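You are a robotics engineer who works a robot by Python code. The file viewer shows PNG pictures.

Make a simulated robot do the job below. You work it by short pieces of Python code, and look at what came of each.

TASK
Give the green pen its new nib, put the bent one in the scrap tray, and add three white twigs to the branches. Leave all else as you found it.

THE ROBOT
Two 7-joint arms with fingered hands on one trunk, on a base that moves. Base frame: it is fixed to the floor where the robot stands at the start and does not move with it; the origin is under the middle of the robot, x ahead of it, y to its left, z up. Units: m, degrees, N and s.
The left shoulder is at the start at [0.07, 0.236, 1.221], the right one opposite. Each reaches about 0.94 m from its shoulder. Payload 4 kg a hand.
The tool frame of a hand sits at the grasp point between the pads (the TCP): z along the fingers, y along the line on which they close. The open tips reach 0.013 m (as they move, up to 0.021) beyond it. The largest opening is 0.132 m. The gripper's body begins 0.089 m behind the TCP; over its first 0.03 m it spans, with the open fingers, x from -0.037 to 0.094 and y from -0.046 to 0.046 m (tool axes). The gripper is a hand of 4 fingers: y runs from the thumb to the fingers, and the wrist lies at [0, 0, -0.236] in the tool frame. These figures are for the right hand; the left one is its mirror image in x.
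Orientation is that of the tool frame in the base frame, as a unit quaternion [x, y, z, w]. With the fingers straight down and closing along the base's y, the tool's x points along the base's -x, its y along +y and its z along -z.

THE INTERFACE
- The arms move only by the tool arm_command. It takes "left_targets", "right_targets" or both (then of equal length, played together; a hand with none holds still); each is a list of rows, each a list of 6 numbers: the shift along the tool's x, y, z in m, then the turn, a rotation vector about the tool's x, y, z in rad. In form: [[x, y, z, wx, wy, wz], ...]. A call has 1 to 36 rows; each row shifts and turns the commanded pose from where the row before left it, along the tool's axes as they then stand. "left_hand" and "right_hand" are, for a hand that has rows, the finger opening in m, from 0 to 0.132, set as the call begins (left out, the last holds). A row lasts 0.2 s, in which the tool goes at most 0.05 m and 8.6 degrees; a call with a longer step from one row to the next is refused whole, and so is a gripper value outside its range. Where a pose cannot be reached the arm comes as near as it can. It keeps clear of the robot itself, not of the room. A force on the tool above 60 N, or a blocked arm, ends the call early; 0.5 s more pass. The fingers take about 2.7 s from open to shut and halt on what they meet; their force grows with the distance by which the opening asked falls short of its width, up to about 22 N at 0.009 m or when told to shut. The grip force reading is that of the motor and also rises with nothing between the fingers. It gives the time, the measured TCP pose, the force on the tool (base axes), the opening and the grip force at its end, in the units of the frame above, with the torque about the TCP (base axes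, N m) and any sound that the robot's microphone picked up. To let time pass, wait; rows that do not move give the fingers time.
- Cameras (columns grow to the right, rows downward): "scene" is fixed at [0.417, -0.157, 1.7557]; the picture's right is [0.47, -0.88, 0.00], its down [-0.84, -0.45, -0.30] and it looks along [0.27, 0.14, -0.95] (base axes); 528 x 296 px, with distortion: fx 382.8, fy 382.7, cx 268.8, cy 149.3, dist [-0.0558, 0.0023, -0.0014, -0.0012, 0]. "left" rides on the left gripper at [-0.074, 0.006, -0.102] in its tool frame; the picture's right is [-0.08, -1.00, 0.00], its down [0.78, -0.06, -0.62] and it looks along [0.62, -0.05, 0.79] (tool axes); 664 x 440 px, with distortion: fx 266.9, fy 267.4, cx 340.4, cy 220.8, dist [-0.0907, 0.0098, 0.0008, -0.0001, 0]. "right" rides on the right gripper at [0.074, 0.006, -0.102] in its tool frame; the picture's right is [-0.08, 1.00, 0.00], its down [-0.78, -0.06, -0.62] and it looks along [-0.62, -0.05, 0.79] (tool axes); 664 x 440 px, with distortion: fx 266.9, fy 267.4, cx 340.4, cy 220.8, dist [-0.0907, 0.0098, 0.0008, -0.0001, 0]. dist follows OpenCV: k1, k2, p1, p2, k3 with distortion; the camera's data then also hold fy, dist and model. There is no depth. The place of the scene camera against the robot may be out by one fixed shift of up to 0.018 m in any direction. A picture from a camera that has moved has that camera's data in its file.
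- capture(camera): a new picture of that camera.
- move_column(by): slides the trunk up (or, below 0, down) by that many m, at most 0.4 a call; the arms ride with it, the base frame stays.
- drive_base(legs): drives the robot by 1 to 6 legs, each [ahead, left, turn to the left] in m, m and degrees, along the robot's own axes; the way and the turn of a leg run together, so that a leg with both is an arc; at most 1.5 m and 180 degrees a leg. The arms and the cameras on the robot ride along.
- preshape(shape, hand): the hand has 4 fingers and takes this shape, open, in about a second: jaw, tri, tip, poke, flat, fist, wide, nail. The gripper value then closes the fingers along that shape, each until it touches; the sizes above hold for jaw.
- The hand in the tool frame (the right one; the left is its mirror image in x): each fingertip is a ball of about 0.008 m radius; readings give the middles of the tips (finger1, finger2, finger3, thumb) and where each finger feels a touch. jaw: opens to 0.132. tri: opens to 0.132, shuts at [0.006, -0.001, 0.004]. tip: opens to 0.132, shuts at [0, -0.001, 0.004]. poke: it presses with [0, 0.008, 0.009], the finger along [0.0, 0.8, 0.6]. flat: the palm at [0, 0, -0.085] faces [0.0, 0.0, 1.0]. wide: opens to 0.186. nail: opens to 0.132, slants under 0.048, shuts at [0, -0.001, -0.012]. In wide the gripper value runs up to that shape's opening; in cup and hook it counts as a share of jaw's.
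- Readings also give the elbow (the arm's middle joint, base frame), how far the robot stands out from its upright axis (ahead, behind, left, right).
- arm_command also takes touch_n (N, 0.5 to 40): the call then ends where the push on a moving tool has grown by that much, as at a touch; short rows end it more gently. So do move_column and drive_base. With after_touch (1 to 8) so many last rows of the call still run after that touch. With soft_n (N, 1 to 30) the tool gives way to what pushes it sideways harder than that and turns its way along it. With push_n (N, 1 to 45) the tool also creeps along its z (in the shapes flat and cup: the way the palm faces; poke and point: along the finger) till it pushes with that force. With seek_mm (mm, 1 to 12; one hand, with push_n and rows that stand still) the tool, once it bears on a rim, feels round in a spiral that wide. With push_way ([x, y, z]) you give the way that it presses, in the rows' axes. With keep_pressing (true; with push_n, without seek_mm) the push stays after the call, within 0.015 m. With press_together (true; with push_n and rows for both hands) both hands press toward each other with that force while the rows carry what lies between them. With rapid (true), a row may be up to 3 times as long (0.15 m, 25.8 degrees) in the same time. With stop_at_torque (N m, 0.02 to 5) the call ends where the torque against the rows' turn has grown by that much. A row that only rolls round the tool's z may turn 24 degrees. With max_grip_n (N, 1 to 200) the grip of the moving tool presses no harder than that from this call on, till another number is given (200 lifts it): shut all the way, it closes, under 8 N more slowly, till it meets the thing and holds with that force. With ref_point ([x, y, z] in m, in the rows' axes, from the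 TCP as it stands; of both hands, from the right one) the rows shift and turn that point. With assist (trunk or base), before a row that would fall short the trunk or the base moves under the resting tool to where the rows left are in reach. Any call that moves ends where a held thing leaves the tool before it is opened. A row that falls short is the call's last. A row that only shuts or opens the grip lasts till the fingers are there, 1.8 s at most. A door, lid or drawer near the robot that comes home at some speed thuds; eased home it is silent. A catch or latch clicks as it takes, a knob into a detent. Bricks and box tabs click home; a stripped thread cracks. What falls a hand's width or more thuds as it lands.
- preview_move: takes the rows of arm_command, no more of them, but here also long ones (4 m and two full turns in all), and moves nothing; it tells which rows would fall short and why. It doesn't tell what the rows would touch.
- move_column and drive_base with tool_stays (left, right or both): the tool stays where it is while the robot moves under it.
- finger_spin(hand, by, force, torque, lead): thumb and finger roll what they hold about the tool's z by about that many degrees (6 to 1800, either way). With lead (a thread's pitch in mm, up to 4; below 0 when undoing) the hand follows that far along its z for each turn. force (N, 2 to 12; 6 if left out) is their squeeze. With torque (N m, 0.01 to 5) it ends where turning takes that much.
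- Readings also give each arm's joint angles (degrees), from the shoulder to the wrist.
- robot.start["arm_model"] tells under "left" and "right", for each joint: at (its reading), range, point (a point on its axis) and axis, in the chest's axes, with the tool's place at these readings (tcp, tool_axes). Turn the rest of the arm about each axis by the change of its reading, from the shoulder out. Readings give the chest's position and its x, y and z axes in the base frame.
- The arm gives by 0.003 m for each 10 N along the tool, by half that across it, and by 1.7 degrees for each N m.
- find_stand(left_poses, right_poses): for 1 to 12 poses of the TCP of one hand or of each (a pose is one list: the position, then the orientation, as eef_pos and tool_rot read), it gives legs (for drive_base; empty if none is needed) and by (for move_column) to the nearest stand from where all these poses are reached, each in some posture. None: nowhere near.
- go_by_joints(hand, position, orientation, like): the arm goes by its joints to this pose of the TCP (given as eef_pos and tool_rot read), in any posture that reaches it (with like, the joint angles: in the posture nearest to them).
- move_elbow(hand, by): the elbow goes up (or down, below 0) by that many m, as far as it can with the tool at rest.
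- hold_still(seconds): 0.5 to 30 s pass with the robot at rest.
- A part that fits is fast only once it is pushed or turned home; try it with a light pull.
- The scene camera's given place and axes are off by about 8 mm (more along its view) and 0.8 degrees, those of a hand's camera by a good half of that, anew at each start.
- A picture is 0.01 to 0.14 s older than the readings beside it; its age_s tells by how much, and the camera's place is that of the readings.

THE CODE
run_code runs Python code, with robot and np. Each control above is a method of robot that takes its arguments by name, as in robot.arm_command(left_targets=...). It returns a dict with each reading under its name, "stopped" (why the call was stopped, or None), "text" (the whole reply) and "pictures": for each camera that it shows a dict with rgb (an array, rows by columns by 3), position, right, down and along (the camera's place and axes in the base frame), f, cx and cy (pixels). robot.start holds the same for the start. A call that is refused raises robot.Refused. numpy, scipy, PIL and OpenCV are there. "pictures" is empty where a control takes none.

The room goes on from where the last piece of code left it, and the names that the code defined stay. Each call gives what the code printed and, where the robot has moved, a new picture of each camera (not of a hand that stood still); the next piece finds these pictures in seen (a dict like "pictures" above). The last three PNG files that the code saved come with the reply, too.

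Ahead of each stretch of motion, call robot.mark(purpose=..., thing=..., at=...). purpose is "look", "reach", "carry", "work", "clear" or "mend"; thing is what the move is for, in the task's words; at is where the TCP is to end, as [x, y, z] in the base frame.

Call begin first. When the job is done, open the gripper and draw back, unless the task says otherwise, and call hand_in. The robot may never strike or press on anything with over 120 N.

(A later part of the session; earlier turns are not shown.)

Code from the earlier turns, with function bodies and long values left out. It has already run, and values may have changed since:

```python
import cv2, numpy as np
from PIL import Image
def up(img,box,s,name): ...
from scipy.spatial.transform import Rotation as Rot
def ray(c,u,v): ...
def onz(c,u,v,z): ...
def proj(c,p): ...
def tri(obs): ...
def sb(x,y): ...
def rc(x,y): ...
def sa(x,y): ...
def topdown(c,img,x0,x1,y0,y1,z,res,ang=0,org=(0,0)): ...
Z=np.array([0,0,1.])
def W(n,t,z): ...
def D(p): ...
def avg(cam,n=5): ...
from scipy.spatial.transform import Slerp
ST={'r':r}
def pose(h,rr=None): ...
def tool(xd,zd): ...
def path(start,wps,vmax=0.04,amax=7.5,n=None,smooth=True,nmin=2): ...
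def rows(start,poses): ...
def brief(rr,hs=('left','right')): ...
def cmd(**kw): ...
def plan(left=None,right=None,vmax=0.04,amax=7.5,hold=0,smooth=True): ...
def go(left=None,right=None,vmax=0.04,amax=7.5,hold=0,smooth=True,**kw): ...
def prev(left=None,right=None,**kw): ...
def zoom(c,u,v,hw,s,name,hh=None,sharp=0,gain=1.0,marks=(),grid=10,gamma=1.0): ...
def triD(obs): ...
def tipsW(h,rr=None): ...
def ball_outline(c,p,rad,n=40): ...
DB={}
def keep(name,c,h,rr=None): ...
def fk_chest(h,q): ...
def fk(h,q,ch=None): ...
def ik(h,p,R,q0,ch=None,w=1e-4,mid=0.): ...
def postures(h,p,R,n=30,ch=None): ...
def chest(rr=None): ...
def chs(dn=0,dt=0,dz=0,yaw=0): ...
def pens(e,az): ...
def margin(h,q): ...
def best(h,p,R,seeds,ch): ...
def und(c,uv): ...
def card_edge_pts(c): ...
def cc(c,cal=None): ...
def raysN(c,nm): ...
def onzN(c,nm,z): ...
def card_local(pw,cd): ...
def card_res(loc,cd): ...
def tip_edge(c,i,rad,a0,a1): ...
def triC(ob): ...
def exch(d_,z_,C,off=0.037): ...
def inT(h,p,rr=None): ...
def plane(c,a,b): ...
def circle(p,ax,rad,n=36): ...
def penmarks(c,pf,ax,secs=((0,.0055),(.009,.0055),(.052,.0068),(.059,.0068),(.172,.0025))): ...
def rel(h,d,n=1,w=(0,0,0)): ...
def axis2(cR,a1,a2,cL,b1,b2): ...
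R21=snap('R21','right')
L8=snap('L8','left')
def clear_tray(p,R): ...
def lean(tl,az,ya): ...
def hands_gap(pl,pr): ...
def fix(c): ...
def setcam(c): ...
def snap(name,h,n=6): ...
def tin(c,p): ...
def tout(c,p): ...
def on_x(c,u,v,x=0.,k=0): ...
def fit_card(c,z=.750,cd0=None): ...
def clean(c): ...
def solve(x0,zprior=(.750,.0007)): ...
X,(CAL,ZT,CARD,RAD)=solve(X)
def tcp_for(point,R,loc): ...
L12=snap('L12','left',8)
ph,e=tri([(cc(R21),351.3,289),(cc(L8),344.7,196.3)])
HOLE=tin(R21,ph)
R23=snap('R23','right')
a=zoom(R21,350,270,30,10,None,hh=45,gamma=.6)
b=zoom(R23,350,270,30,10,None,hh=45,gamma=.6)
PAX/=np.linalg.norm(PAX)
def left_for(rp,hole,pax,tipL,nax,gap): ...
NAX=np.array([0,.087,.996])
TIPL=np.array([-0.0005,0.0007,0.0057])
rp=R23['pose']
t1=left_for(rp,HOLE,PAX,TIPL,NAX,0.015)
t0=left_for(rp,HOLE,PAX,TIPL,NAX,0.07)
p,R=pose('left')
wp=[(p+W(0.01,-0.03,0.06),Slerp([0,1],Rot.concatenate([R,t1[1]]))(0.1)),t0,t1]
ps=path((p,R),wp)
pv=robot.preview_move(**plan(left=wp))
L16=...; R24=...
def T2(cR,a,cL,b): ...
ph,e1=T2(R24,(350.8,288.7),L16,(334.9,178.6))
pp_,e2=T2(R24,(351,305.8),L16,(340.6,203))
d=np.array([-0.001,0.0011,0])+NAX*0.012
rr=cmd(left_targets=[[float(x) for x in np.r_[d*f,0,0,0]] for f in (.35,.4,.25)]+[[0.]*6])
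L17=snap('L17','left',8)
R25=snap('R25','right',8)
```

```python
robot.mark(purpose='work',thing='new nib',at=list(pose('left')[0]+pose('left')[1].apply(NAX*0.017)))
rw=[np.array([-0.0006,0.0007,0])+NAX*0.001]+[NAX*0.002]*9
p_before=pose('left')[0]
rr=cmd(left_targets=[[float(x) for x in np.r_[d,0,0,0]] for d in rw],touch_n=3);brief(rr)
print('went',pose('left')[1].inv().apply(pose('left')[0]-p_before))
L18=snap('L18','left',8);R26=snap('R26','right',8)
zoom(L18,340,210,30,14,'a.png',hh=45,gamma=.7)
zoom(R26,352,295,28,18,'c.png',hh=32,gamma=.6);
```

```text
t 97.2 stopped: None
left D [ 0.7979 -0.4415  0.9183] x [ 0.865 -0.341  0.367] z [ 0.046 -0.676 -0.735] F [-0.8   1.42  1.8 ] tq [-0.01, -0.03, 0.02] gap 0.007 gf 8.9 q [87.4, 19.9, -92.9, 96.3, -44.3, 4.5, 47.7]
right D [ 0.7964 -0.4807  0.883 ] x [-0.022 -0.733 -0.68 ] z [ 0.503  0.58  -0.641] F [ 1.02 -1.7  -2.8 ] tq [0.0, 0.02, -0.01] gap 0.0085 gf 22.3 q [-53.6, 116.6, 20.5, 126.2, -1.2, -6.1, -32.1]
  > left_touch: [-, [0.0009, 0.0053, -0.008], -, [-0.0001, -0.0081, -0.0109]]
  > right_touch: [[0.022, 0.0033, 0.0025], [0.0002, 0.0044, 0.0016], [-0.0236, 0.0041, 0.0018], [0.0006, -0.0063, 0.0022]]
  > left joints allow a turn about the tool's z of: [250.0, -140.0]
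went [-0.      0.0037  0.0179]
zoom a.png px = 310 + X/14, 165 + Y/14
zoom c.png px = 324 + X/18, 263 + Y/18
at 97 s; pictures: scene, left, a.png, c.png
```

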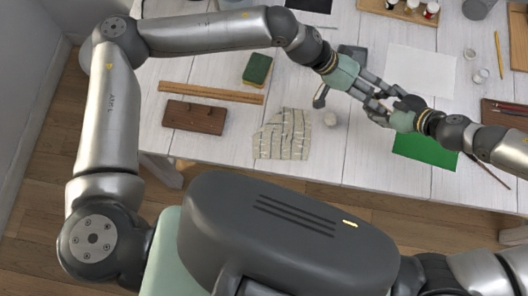

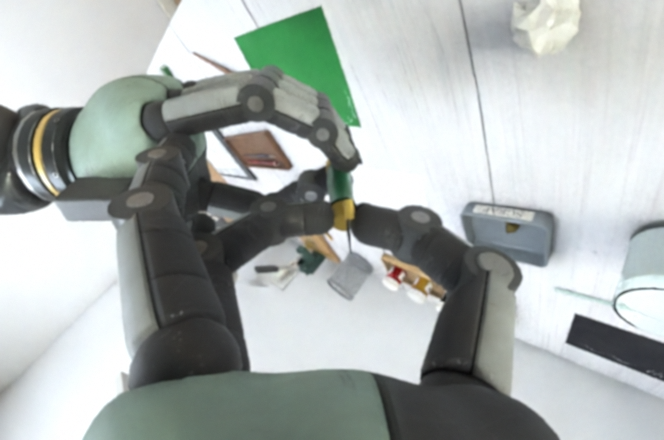

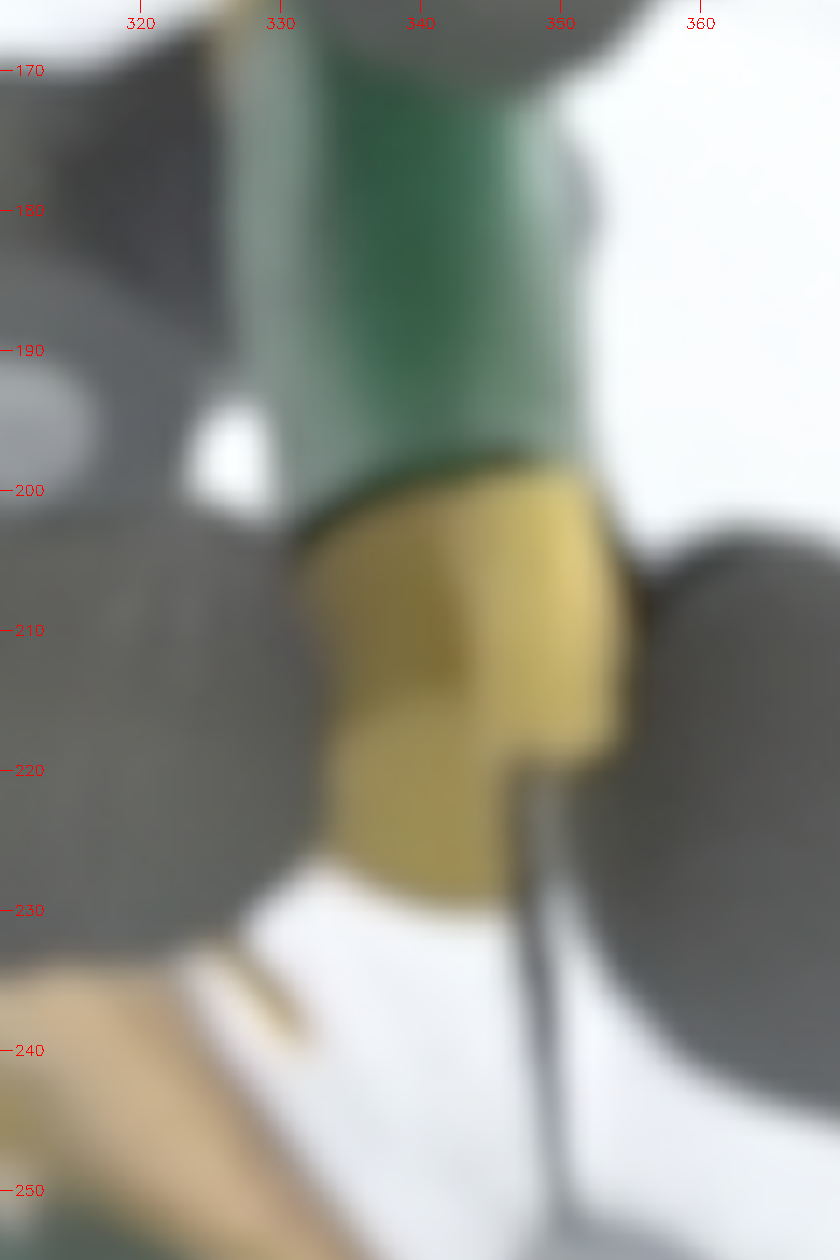

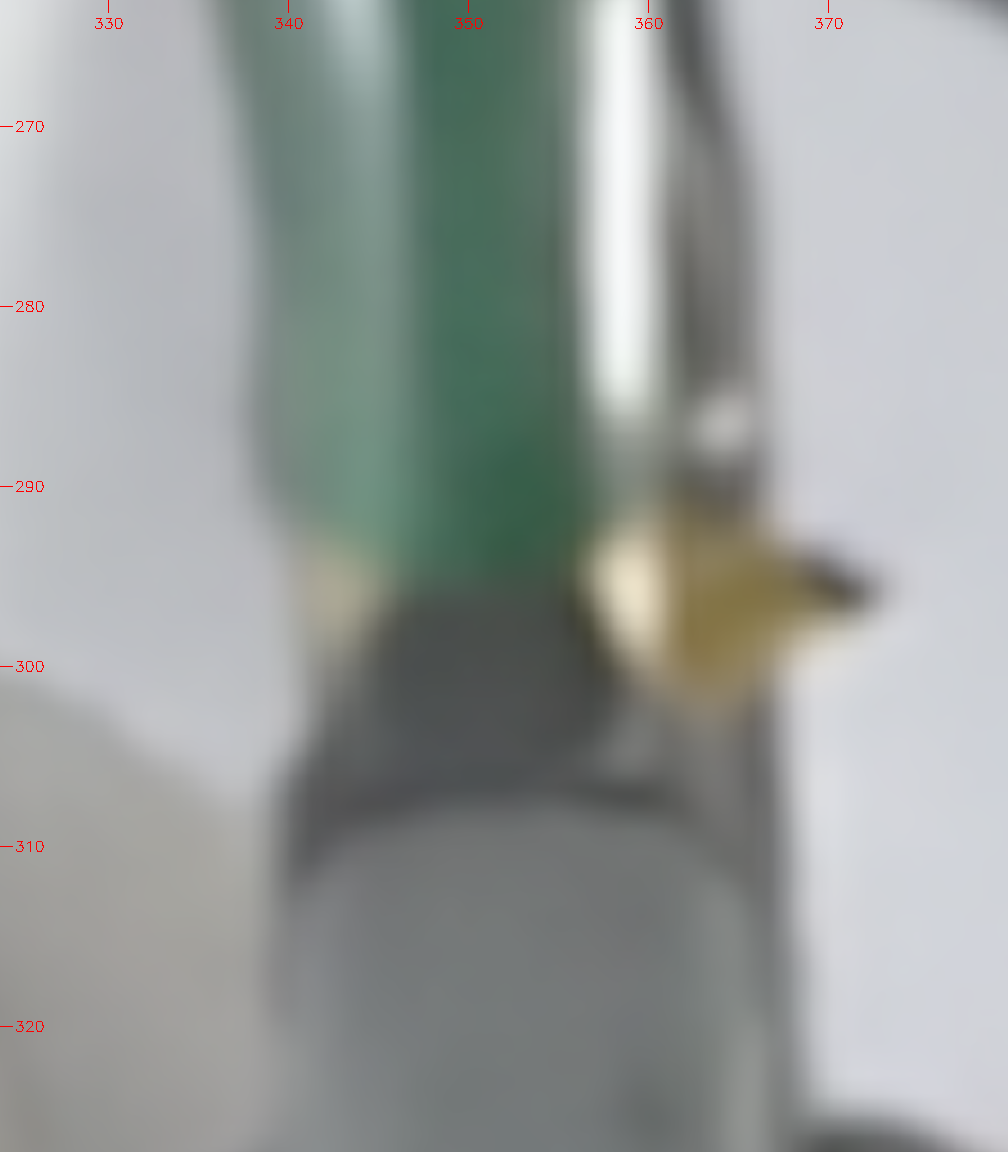

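```python
p_before=pose('left')[0]
rr=cmd(left_targets=[[float(x) for x in np.r_[NAX*0.0006,0,0,0]] for i in range(8)]+[[0.]*6]*2,touch_n=9);brief(rr)
print('went',pose('left')[1].inv().apply(pose('left')[0]-p_before))
L19=snap('L19','left',8);R27=snap('R27','right',8)
zoom(L19,340,210,30,14,'a.png',hh=45,gamma=.7)
zoom(R27,352,270,30,11,'c.png',hh=55,gamma=.6);
```

```text
t 99.4 stopped: None
left D [ 0.7972 -0.445   0.9175] x [ 0.865 -0.34   0.369] z [ 0.047 -0.677 -0.735] F [-1.65  5.27  3.9 ] tq [0.01, 0.03, 0.0] gap 0.0078 gf 9.5 q [87.2, 19.4, -93.0, 96.0, -44.2, 4.3, 47.6]
right D [ 0.7965 -0.4819  0.8814] x [-0.025 -0.735 -0.677] z [ 0.504  0.576 -0.643] F [ 0.79 -3.73 -5.2 ] tq [0.03, 0.07, -0.03] gap 0.0083 gf 21.7 q [-53.7, 116.5, 20.4, 126.1, -1.2, -6.0, -32.1]
  > left_mean force: [-2.86, 3.98, 4.55]
  > left_touch: [-, [0.0002, 0.0057, -0.0095], -, [-0.0002, -0.0075, -0.0127]]
  > right_mean force: [2.8, -4.91, -4.64]
  > right_touch: [[0.023, 0.0034, 0.0028], [0.0002, 0.0047, 0.0013], [-0.0247, 0.0056, 0.0027], [-0.0003, -0.0072, 0.0026]]
  > left joints allow a turn about the tool's z of: [250.0, -140.0]
  > heard: snap
went [0.0003 0.0022 0.003 ]
zoom a.png px = 310 + X/14, 165 + Y/14
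zoom c.png px = 322 + X/11, 215 + Y/11
at 99 s; pictures: scene, a.png, c.png
```

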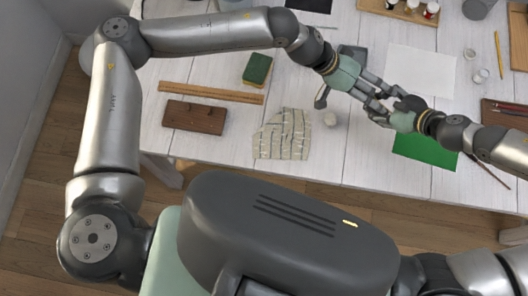

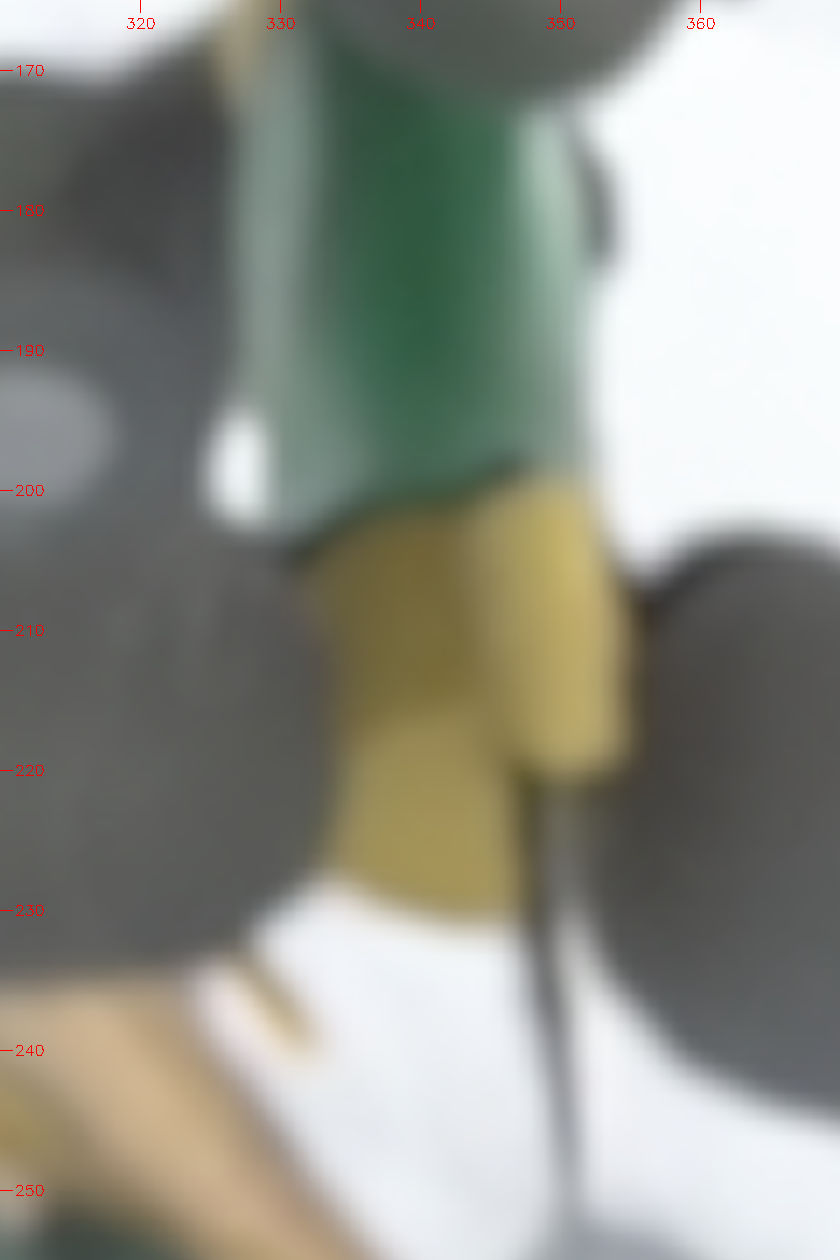

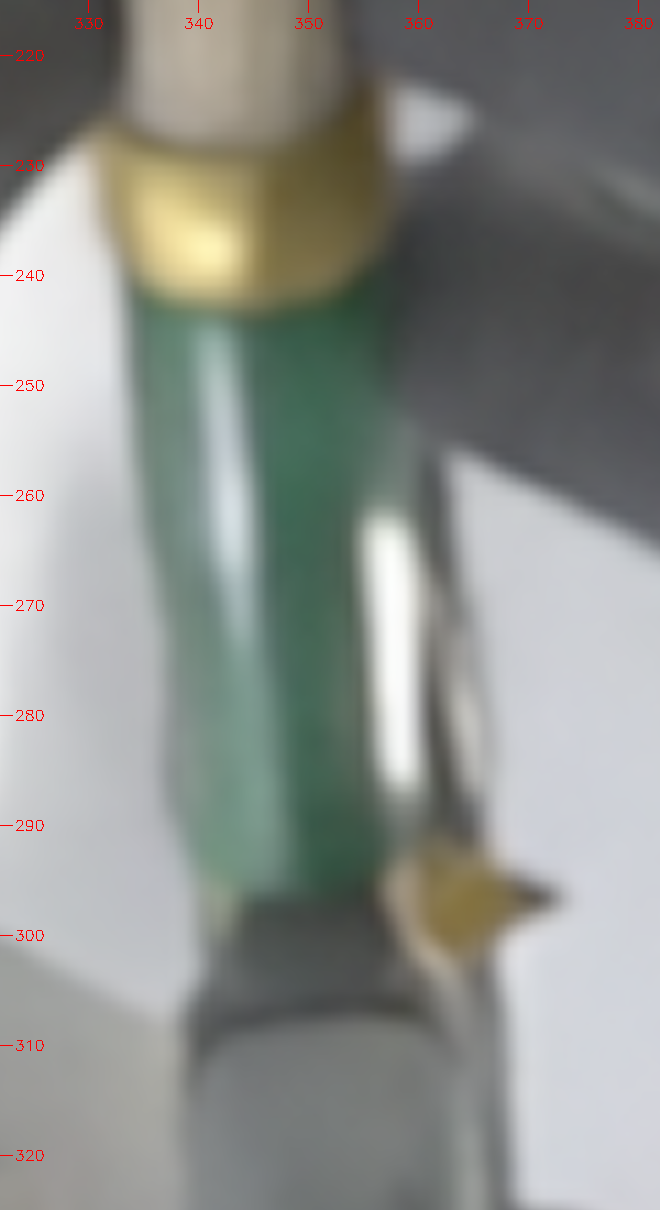

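```python
rw=[np.array([0.0005,-0.0003,0])-NAX*0.0015,-NAX*0.0015,-NAX*0.0008,-NAX*0.0005]
rr=cmd(left_targets=[[float(x) for x in np.r_[d,0,0,0]] for d in rw]+[[0.]*6]*3);brief(rr)
axw=pose('left')[1].apply(NAX)
print('axial force on left (+ = pulled toward pen)',np.array(rr['left_mean force'])@axw,' on right',np.array(rr['right_mean force'])@axw)
L20=snap('L20','left',8)
zoom(L20,340,210,30,14,'a.png',hh=45,gamma=.7);
```

```text
t 100.9 stopped: None
left D [ 0.7976 -0.4423  0.9186] x [ 0.865 -0.341  0.367] z [ 0.046 -0.676 -0.735] F [-1.1   2.77  1.1 ] tq [0.0, -0.03, 0.0] gap 0.0077 gf 9.0 q [87.3, 19.7, -92.8, 96.2, -44.4, 4.5, 47.7]
right D [ 0.7964 -0.4804  0.882 ] x [-0.024 -0.734 -0.679] z [ 0.504  0.578 -0.642] F [ 0.94 -2.62 -2.4 ] tq [0.01, 0.0, -0.04] gap 0.0083 gf 21.8 q [-53.6, 116.6, 20.5, 126.2, -1.2, -6.0, -32.0]
  > left_mean force: [-1.67, 2.3, 2.52]
  > left_touch: [-, [0.0004, 0.005, -0.0102], -, [0.0, -0.0068, -0.0124]]
  > right_mean force: [1.39, -2.19, -2.44]
  > right_touch: [[0.0233, 0.0034, 0.0033], [-0.0001, 0.0042, 0.002], [-0.0242, 0.0046, 0.0025], [-0.0004, -0.007, 0.002]]
  > left joints allow a turn about the tool's z of: [250.0, -140.0]
axial force on left (+ = pulled toward pen) -3.696774875193603  on right 3.5021178719878976
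zoom a.png px = 310 + X/14, 165 + Y/14
at 101 s; pictures: scene, a.png
```

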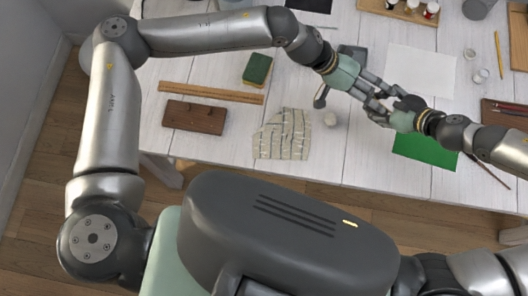

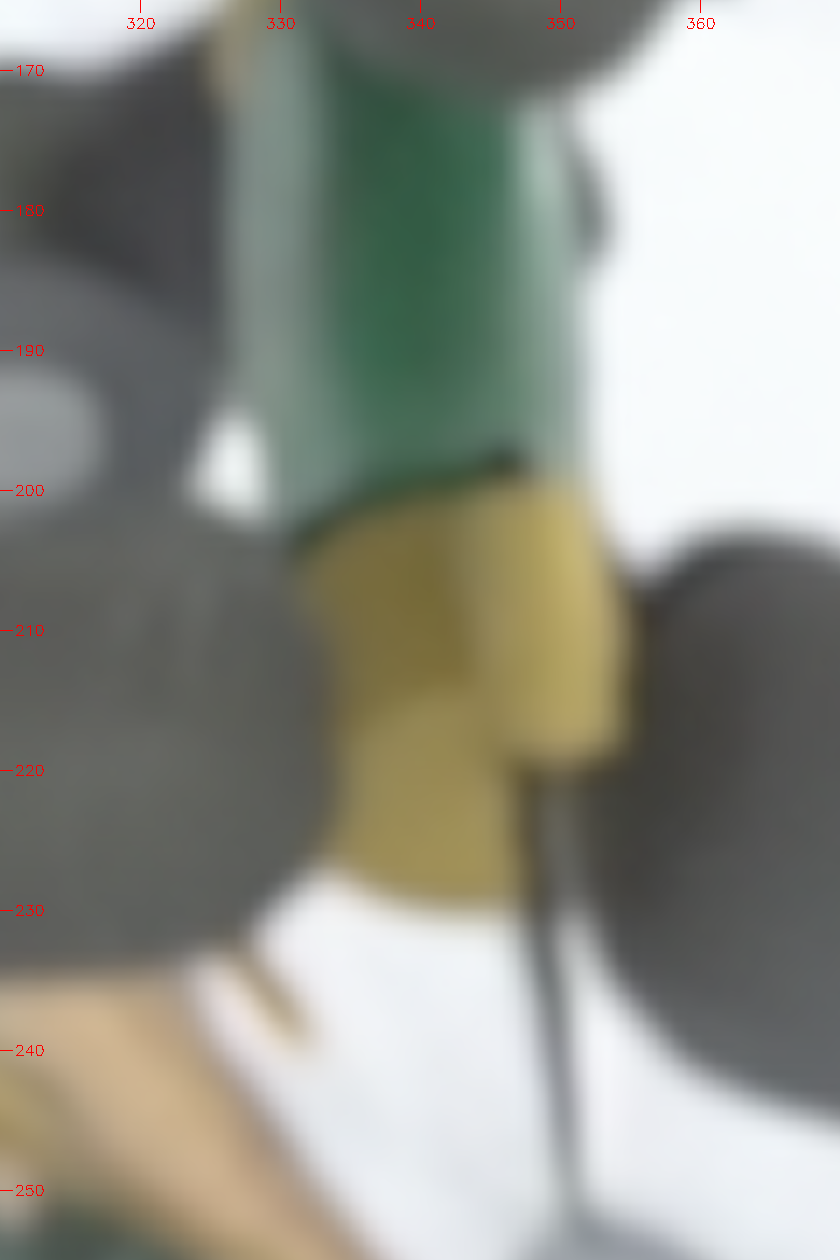

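```python
rw=[np.array([0.0006,0,0])-NAX*0.002,-NAX*0.002,-NAX*0.0012,-NAX*0.0008]
rr=cmd(left_targets=[[float(x) for x in np.r_[d,0,0,0]] for d in rw]+[[0.]*6]*3);brief(rr)
print('axial force on left (+ = pulled toward pen)',np.array(rr['left_mean force'])@axw,' on right',np.array(rr['right_mean force'])@axw)
L21=snap('L21','left',8)
zoom(L21,340,210,30,14,'a.png',hh=45,gamma=.7);
```

```text
t 102.6 stopped: None
left D [ 0.7986 -0.4396  0.9222] x [ 0.865 -0.342  0.367] z [ 0.046 -0.675 -0.737] F [-1.34  1.07 -1.3 ] tq [0.02, -0.01, 0.0] gap 0.0057 gf 8.4 q [87.6, 20.2, -92.6, 96.6, -44.7, 4.7, 47.7]
right D [ 0.7966 -0.4799  0.8833] x [-0.02  -0.733 -0.68 ] z [ 0.502  0.581 -0.641] F [-1.04 -0.29  1.2 ] tq [0.01, 0.06, -0.01] gap 0.0083 gf 22.0 q [-53.6, 116.6, 20.5, 126.2, -1.2, -6.1, -32.0]
  > left_mean force: [-0.16, -0.71, -0.88]
  > left_touch: [-, [-0.0006, 0.0046, -0.007], -, [-0.0002, -0.0074, -0.006]]
  > right_mean force: [0.6, 0.6, 0.77]
  > right_touch: [[0.0232, 0.0027, 0.0029], [-0.0001, 0.0047, 0.0023], [-0.024, 0.0047, 0.0034], [-0.0002, -0.0072, 0.002]]
  > left joints allow a turn about the tool's z of: [250.0, -140.0]
axial force on left (+ = pulled toward pen) 1.0572198078978017  on right -0.8056752974582478
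zoom a.png px = 310 + X/14, 165 + Y/14
at 103 s; pictures: scene, left, a.png
```

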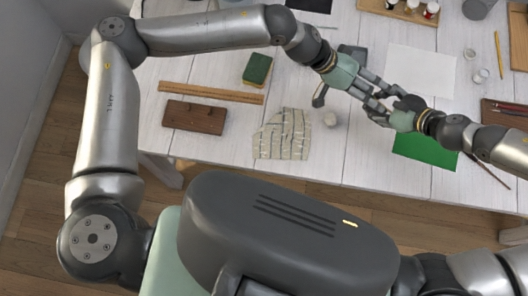

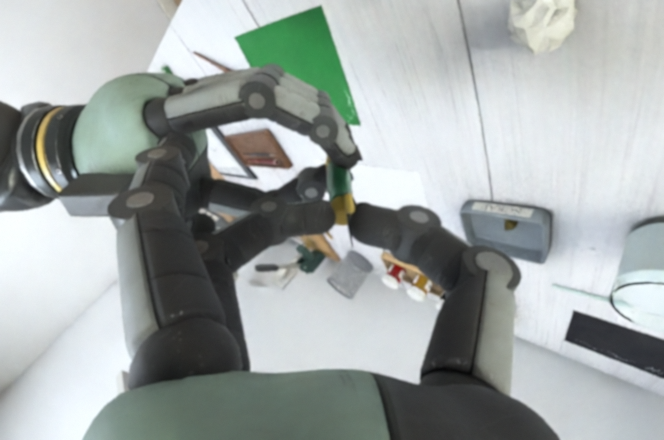

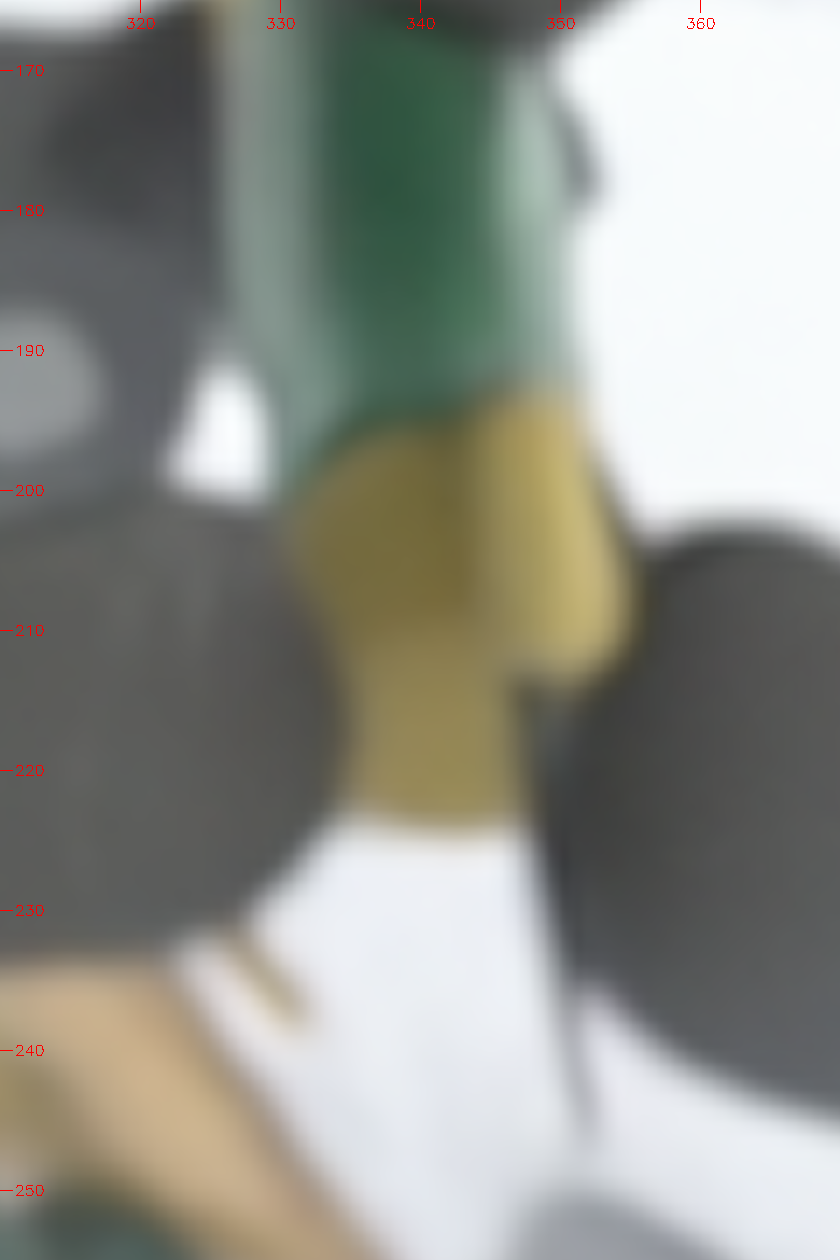

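```python
robot.mark(purpose='clear',thing='new nib',at=list(pose('left')[0]-axw*0.035))
rr=cmd(left_targets=[[0.]*6]*3+[[float(x) for x in np.r_[-NAX*s,0,0,0]] for s in (.005,.012,.012,.006)],left_hand=0.04);brief(rr)
L22=snap('L22','left',10);R28=snap('R28','right',10)
zoom(L22,340,190,30,16,'a.png',hh=38,gamma=.8,sharp=1)
zoom(R28,355,300,28,18,'c.png',hh=30,gamma=.6,sharp=1);
```

```text
t 105.8 stopped: None
left D [ 0.7973 -0.4119  0.9461] x [ 0.865 -0.342  0.367] z [ 0.046 -0.675 -0.737] F [0.47 0.16 0.6 ] tq [-0.01, 0.03, 0.02] gap 0.0387 gf 0.1 q [89.5, 24.5, -90.9, 100.1, -46.8, 6.7, 48.5]
right D [ 0.7965 -0.4799  0.8831] x [-0.02  -0.733 -0.68 ] z [ 0.502  0.581 -0.641] F [-0.32 -0.    0.9 ] tq [-0.01, 0.01, -0.01] gap 0.008 gf 21.9 q [-53.6, 116.6, 20.5, 126.2, -1.2, -6.0, -32.1]
  > right_touch: [[0.0233, 0.002, 0.0024], [0.0001, 0.0038, 0.0017], [-0.0251, 0.0058, 0.0032], [0.0003, -0.0071, 0.0024]]
  > left joints allow a turn about the tool's z of: [250.0, -130.0]
zoom a.png px = 310 + X/16, 152 + Y/16
zoom c.png px = 327 + X/18, 270 + Y/18
at 106 s; pictures: scene, left, a.png, c.png
```

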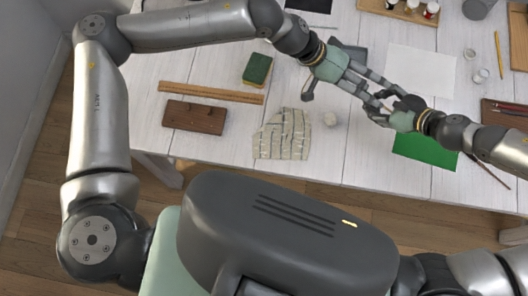

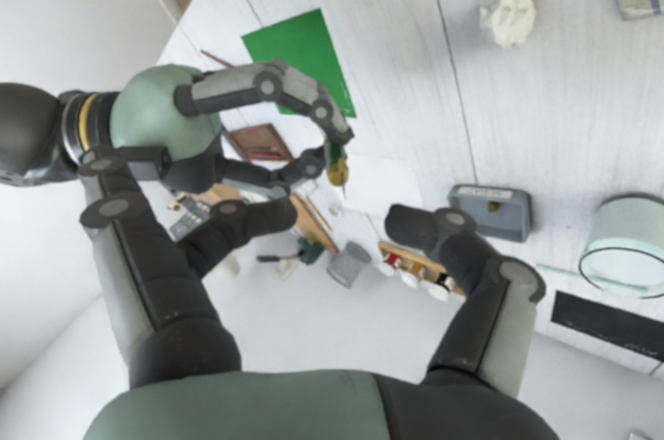

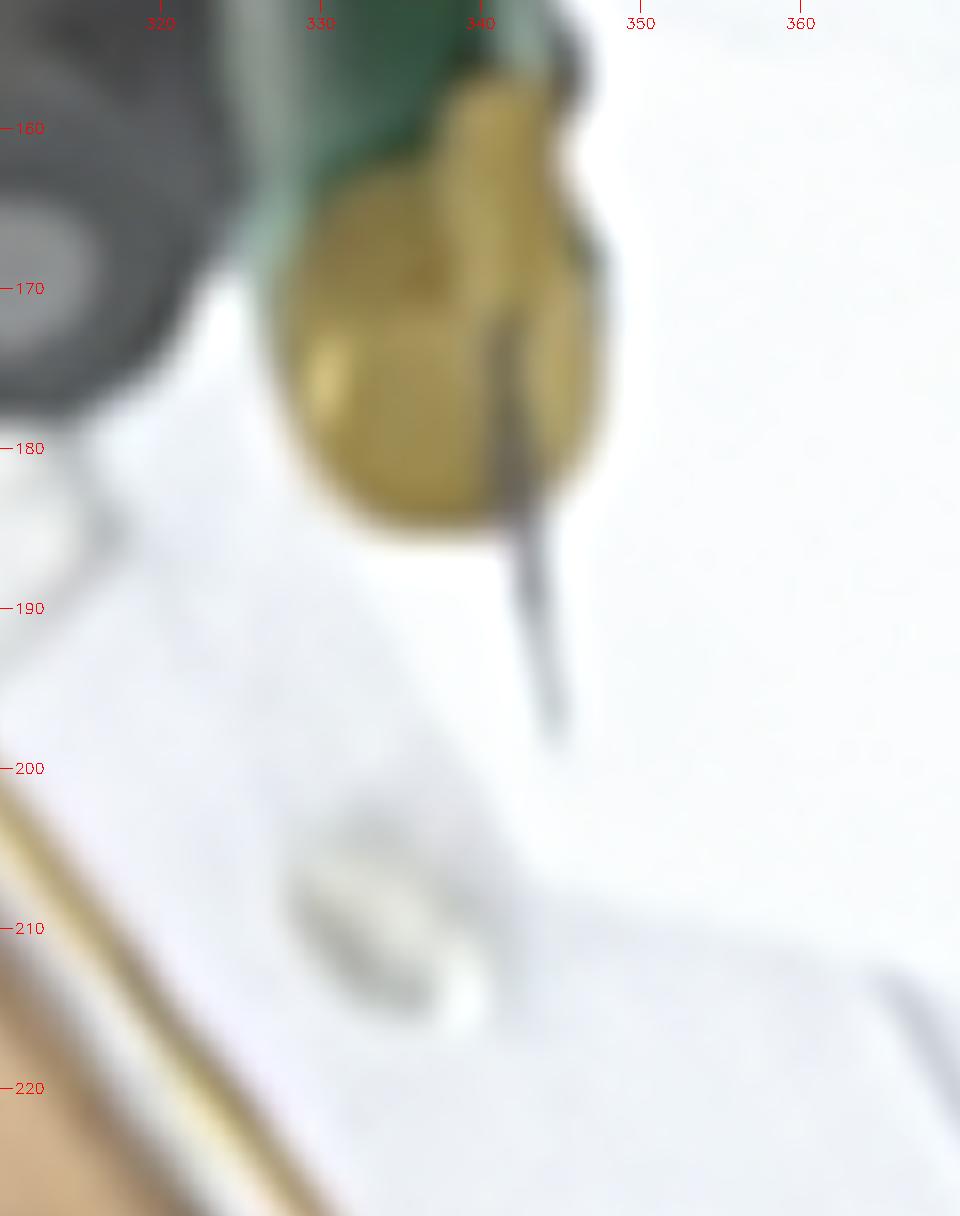

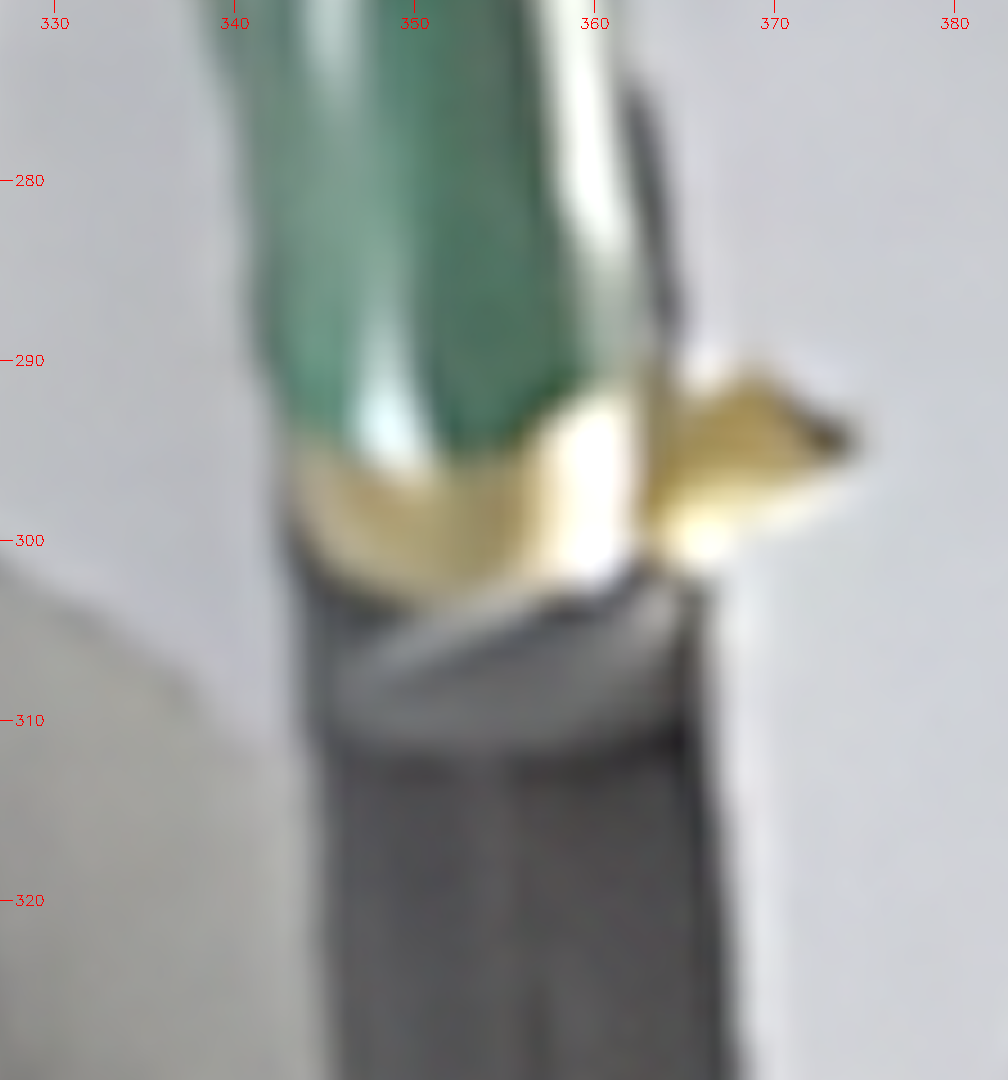

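```python
ptip,e=T2(R28,(346,309),L22,(345,199));TIP=tin(R28,ptip);print('tip',TIP,e)
pc_,e=T2(R28,(352.5,296.8),L22,(338,177.5));COL=tin(R28,pc_);print('collar top',COL,e)
pf_,e=T2(R28,(375.5,294.5),L22,(341.5,156.5));FL=tin(R28,pf_);print('flange end',FL,e)
def cardview(c,res=.0002,cd=None,z=.7503,rng=(-.075,.08,-.105,.1)):
    cd=X[26:29] if cd is None else cd
    o=W(cd[0],cd[1],0)
    return topdown(cc(c),c['rgb'],*rng,z,res,18+np.degrees(cd[2]),o[:2])
ims=[cardview(DB[k],rng=(0,.08,-.105,.1),res=.00017) for k in ('R15','L8','L22','R1')]
Image.fromarray(np.vstack(ims[:2])).save('a.png');Image.fromarray(np.vstack(ims[2:])).save('b.png')
for k in ('L16','L17','L19','L22'): print(k,proj(cc(DB[k]),W(.995,-.803,.78)))
```

```text
tip [-0.08   -0.0034  0.0019] 3.27
collar top [-0.0643  0.0013 -0.0004] 2.06
flange end [-0.0654  0.0154  0.0007] 0.94
L16 [303.9908 194.5628]
L17 [304.0128 197.9386]
L19 [305.4148 203.0313]
L22 [305.1313 192.5047]
at 106 s; pictures: a.png, b.png
```

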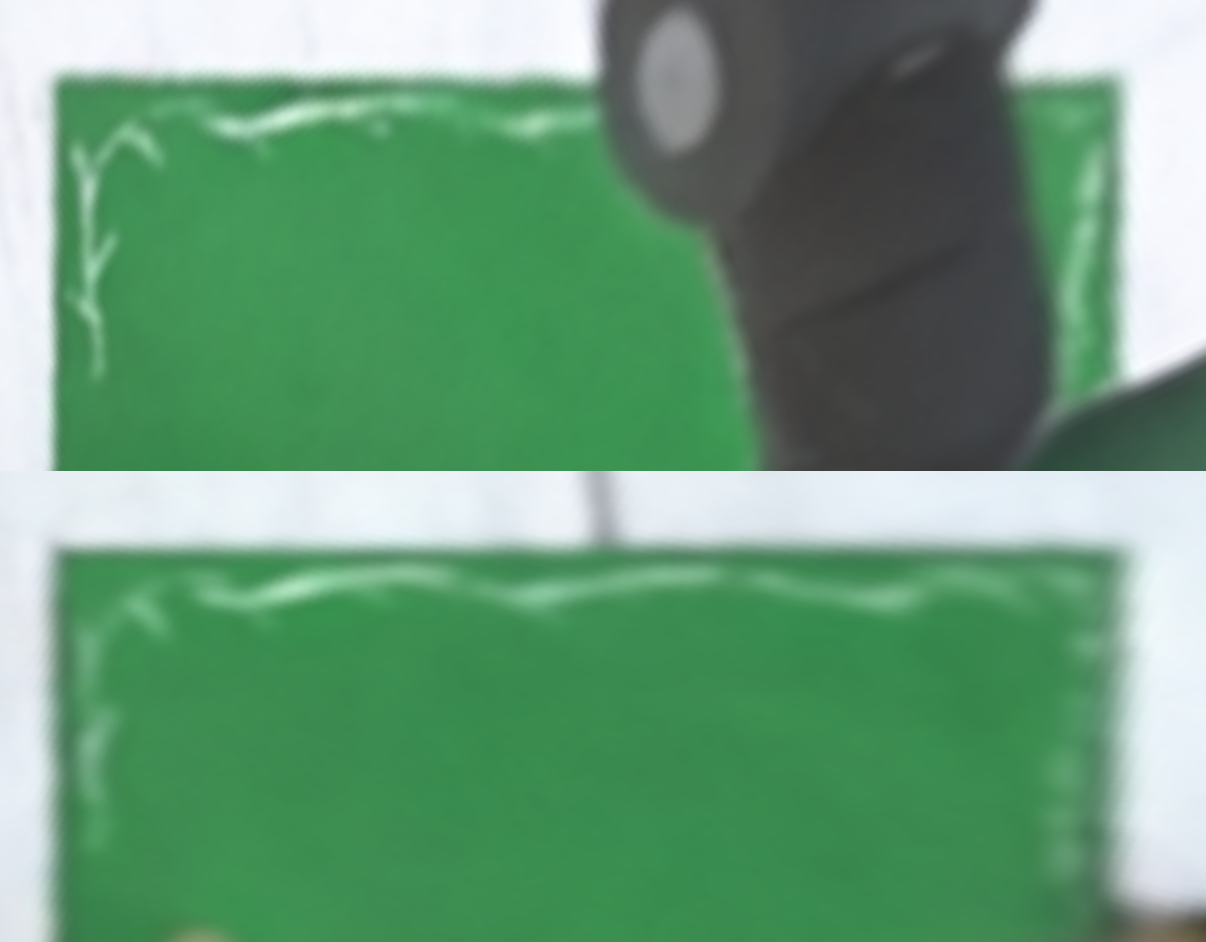

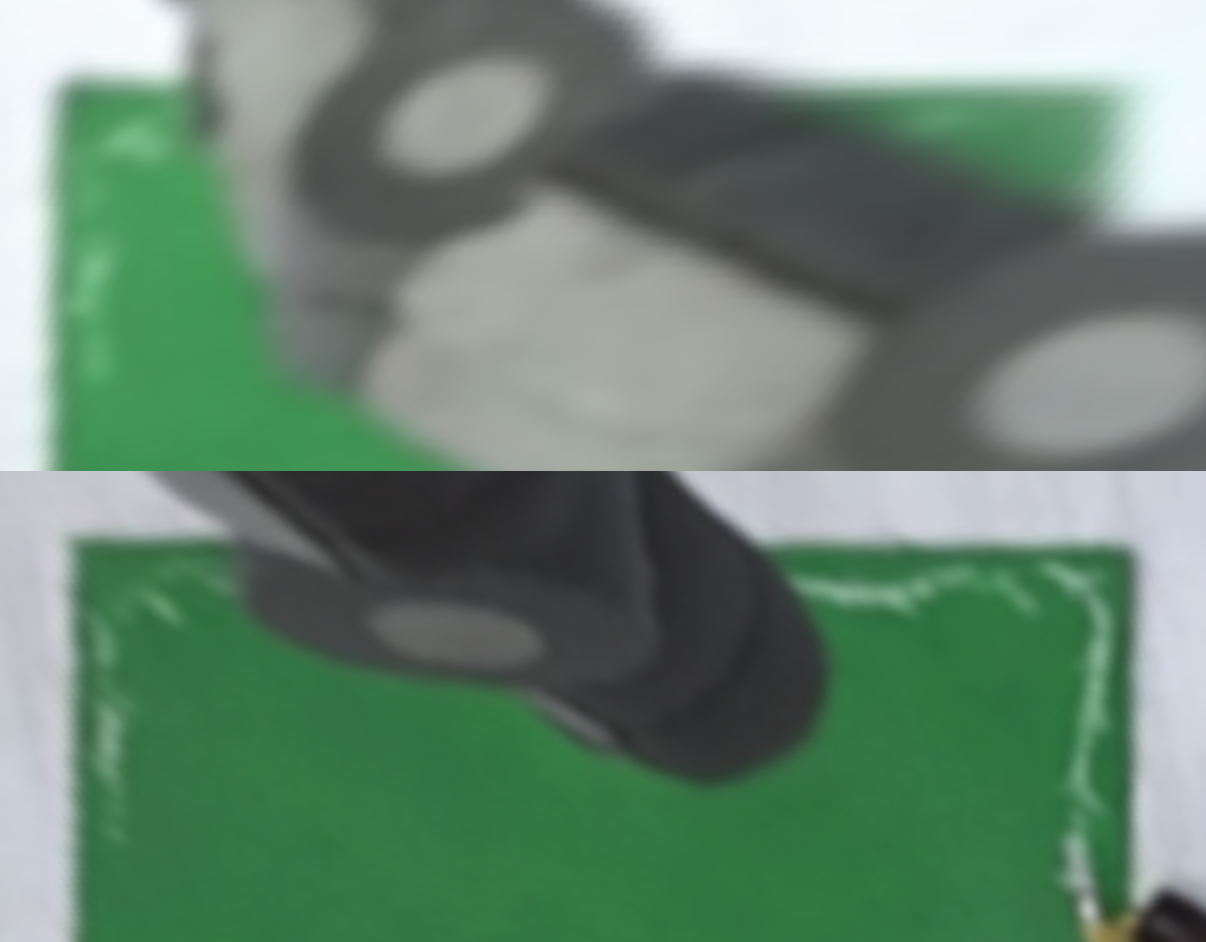

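```python
TIP=np.array([-0.0805,-0.0042,0.002])
def penR(e,az,roll=0):
    R,d=pens(e,az);return R*Rot.from_euler('x',roll,degrees=True)
def at_tip(tipD,R): return W(*tipD)-R.apply(TIP),R
seeds=[ST['r']['right_joint angles'],[0,40,-20,100,0,0,0],[60,40,-80,90,-40,0,0],[100,20,-130,90,-40,0,0],[20,30,0,90,0,60,60]]
ch=chest();print(D(ch[0]))
for e,az in [(50,90),(45,90),(50,70),(50,110),(50,130),(45,110)]:
    R=penR(e,az);print('draw',e,az,[best('right',*at_tip((.825,-.66,.75),R),[s],ch) for s in seeds[:4]])
for e,az in [(75,90),(75,120),(75,150),(65,120)]:
    R=penR(e,az);print('dip',e,az,[best('right',*at_tip((.995,-.803,.775),R),[s],ch) for s in seeds[:4]])
```

```text
[ 0.2742 -0.2907  1.188 ]
draw 50 90 [None, None, None, None]
draw 45 90 [None, (1, array([ 102.,   19., -146.,   84.,  -80.,   -4.,  -28.])), (1, array([ 102.,   19., -146.,   84.,  -80.,   -4.,  -28.])), (1, array([ 102.,   19., -146.,   84.,  -80.,   -4.,  -28.]))]
draw 50 70 [None, None, None, None]
draw 50 110 [None, (2, array([ 25., -21.,  14.,  94.,  81., -24.,  53.])), (2, array([ 102.,   22., -145.,   94.,  -79.,  -23.,  -34.])), (2, array([ 102.,   22., -145.,   94.,  -79.,  -23.,  -34.]))]
draw 50 130 [None, (10, array([ 15., -11.,   4., 104.,  74., -44.,  49.])), (7, array([  99.,   37., -134.,  103.,  -77.,  -46.,  -56.])), (7, array([  99.,   37., -134.,  103.,  -77.,  -46.,  -56.]))]
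draw 45 110 [None, (1, array([ 29., -22.,  19.,  94.,  81., -27.,  48.])), (6, array([ 102.,   28., -140.,   94.,  -78.,  -24.,  -41.])), (6, array([ 102.,   28., -140.,   94.,  -78.,  -24.,  -41.]))]
dip 75 90 [None, (12, array([ 69.,  -1., 104.,  14.,   1.,  72.,  21.])), (11, array([  66.,   13.,  -76.,   13.,   -5.,  -85., -155.])), (11, array([  66.,   13.,  -76.,   13.,   -5.,  -85., -155.]))]
dip 75 120 [None, (25, array([ 35.,   4.,  -1.,  58.,  59., -20.,  90.])), (38, array([  74.,   39., -102.,   62.,  -46.,  -75., -111.])), (38, array([  74.,   39., -102.,   62.,  -46.,  -75., -111.]))]
dip 75 150 [None, (39, array([ 16.,  16.,   7.,  82.,  17., -29., 100.])), (17, array([  83.,   56., -127.,   82.,   14.,  -54., -155.])), (17, array([  83.,   56., -127.,   82.,   14.,  -54., -155.]))]
dip 65 120 [None, (26, array([ 39.,  20., -25.,  57.,  58., -52., 108.])), (35, array([  75.,   41.,  -95.,   61.,  -49.,  -66., -115.])), (35, array([  75.,   41.,  -95.,   61.,  -49.,  -66., -115.]))]
at 106 s; pictures: none, as the robot has not moved
```

```python
sA=[[100,25,-135,90,-70,-20,-40],[20,-10,5,100,70,-40,50]]
for a in [(0,0,.1,0),(0,0,.2,0),(0,.1,0,0),(0,.1,.1,0),(0,.2,0,0),(0,.2,.1,0),(0,0,0,-25),(0,0,.1,-25),(0,.1,.1,-20),(0,-.15,.1,-25)]:
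    c_=chs(*a)
    print(a)
    for e,az in [(45,100),(50,110)]:
        print('   draw',e,az,[best('right',*at_tip((.825,-.66,.75),penR(e,az)),[s],c_) for s in sA])
    print('   dip',[best('right',*at_tip((.995,-.803,.775),penR(70,130)),[s],c_) for s in sA])
```

```text
(0, 0, 0.1, 0)
   draw 45 100 [(6, array([  85.,   24., -134.,   74.,  -78.,  -24.,  -39.])), (6, array([ 27., -17.,  18.,  74.,  78., -25.,  75.]))]
   draw 50 110 [(5, array([  84.,   23., -135.,   79.,  -79.,  -34.,  -40.])), (9, array([ 18., -13.,   7.,  80.,  75., -29.,  76.]))]
   dip [(35, array([  69.,   38., -112.,   57.,  -18.,  -61., -126.])), (33, array([ 30.,  10.,  -4.,  51.,  43., -21., 105.]))]
(0, 0, 0.2, 0)
   draw 45 100 [(31, array([  37.,   30.,  -56.,   60.,  -53.,  -82., -104.])), (17, array([ 24.,  14., -39.,  54.,  67., -72., 137.]))]
   draw 50 110 [(33, array([  42.,   33.,  -72.,   65.,  -51.,  -79., -101.])), (15, array([ 17.,   0., -12.,  59.,  69., -40., 109.]))]
   dip [(15, array([  52.,   19., -108.,   17.,   -4.,  -45., -133.])), (16, array([47.,  2., 76., 18.,  1., 28., 43.]))]
(0, 0.1, 0, 0)
   draw 45 100 [(5, array([  99.,   40., -136.,   85.,  -79.,  -26.,  -50.])), (6, array([ 39., -17.,  36.,  86.,  75., -23.,  50.]))]
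   draw 50 110 [(5, array([  98.,   42., -134.,   91.,  -79.,  -37.,  -53.])), (11, array([ 28., -12.,  23.,  92.,  73., -32.,  52.]))]
   dip [(35, array([  79.,   52., -112.,   65.,  -17.,  -54., -135.])), (39, array([ 31.,  16.,   8.,  62.,  33., -30.,  95.]))]
(0, 0.1, 0.1, 0)
   draw 45 100 [(9, array([  78.,   40., -118.,   71.,  -75.,  -38.,  -59.])), (13, array([ 28.,  -8.,  24.,  72.,  71., -31.,  74.]))]
   draw 50 110 [(10, array([  67.,   46., -100.,   76.,  -74.,  -58.,  -72.])), (17, array([ 18.,  -2.,  10.,  79.,  67., -39.,  80.]))]
   dip [(34, array([  66.,   42., -113.,   45.,   -8.,  -48., -133.])), (35, array([ 36.,  12.,  16.,  41.,  29., -10.,  96.]))]
(0, 0.2, 0, 0)
   draw 45 100 [(9, array([  90.,   55., -117.,   76.,  -75.,  -38.,  -74.])), (15, array([ 45.,  -8.,  46.,  78.,  66., -25.,  48.]))]
   draw 50 110 [(13, array([  79.,   62., -101.,   84.,  -71.,  -53.,  -86.])), (19, array([ 29.,  -1.,  28.,  85.,  65., -41.,  57.]))]
   dip [(33, array([  76.,   52., -113.,   47.,  -10.,  -38., -139.])), (41, array([ 42.,  18.,  28.,  46.,  20., -18.,  84.]))]
(0, 0.2, 0.1, 0)
   draw 45 100 [(27, array([  41.,   52.,  -52.,   66.,  -57.,  -67., -113.])), (27, array([ 21.,  24.,  -7.,  66.,  57., -66., 114.]))]
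   draw 50 110 [(34, array([  53.,   58.,  -80.,   74.,  -50.,  -61., -108.])), (30, array([ 16.,  17.,   4.,  73.,  54., -53., 101.]))]
   dip [None, None]
(0, 0, 0, -25)
   draw 45 100 [(4, array([  91.,   -8., -131.,   54.,  -80.,  -14.,  -57.])), None]
   draw 50 110 [(5, array([  92.,   -6., -130.,   64.,  -79.,  -25.,  -58.])), None]
   dip [(24, array([  76.,    1., -112.,   32.,  -23.,  -48., -136.])), (18, array([ 57.,  -5., -52.,  26.,  33., -38., 135.]))]
(0, 0, 0.1, -25)
   draw 45 100 [(26, array([  55.,    3.,  -66.,   46.,  -55.,  -83., -114.])), (19, array([ 43.,  -4., -62.,  44.,  59., -81., 138.]))]
   draw 50 110 [(30, array([  57.,    7.,  -77.,   55.,  -54.,  -80., -114.])), (23, array([ 41.,   0., -68.,  52.,  60., -77., 134.]))]
   dip [None, None]
(0, 0.1, 0.1, -20)
   draw 45 100 [(28, array([  57.,   18.,  -68.,   50.,  -56.,  -74., -114.])), (26, array([ 39.,   5., -44.,  49.,  58., -72., 127.]))]
   draw 50 110 [(30, array([  60.,   22.,  -82.,   59.,  -54.,  -70., -112.])), (26, array([ 35.,   9., -46.,  57.,  58., -66., 123.]))]
   dip [None, None]
(0, -0.15, 0.1, -25)
   draw 45 100 [(12, array([  49.,  -11.,  -63.,   45.,  -43.,  -96., -120.])), (7, array([ 45., -16., -78.,  38.,  56., -93., 154.]))]
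   draw 50 110 [(15, array([  50.,   -8.,  -73.,   51.,  -46.,  -94., -120.])), (10, array([ 44., -13., -86.,  44.,  60., -91., 148.]))]
   dip [None, None]
at 106 s; pictures: none, as the robot has not moved
```

```python
V=W(.995,-.803,.77);tiles=[]
for k,c in DB.items():
    C=cc(c);q=(V-C['position'])@np.array([C['right'],C['down'],C['along']]).T
    if q[2]>0 and abs(q[0]/q[2])<1.6 and abs(q[1]/q[2])<1.1:
        u=proj(C,V)
        if 10<u[0]<654 and 10<u[1]<430: print(k,u.round(),round(np.linalg.norm(q),2),end=' | ')
def virt(c,target,half=.035,n=420):
    """straightened upright view of a spot"""
    C=cc(c);o=C['position'];a=target-o;L=np.linalg.norm(a);a/=L;r_=np.cross(a,Z);r_/=np.linalg.norm(r_);d=np.cross(a,r_)
    g=np.linspace(-half,half,n);Xg,Yg=np.meshgrid(g,g);Pw=target+Xg.reshape(-1,1)*r_+Yg.reshape(-1,1)*d
    uv=proj(C,Pw).reshape(n,n,2).astype(np.float32)
    im=cv2.remap(c['rgb'],uv[...,0],uv[...,1],cv2.INTER_CUBIC).astype(float)
    return np.clip((im-110)*1.9,0,255).astype(np.uint8)
ks=['R1','R3','R6','R7','R11','R15','S0','R0']
t=[virt(DB[k],V) for k in ks]
Image.fromarray(np.vstack([np.hstack(t[:4]),np.hstack(t[4:])])).save('a.png')
```

```text
R0 [366. 388.] 0.83 | R1 [406. 272.] 0.42 | S0 [479.  75.] 1.29 | R15 [484. 297.] 0.47 | L16 [307. 192.] 0.59 | L17 [307. 195.] 0.58 | L18 [308. 199.] 0.57 | L19 [309. 200.] 0.57 | L20 [308. 199.] 0.57 | L21 [308. 198.] 0.57 | L22 [308. 190.] 0.6 |
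at 106 s; pictures: a.png
```

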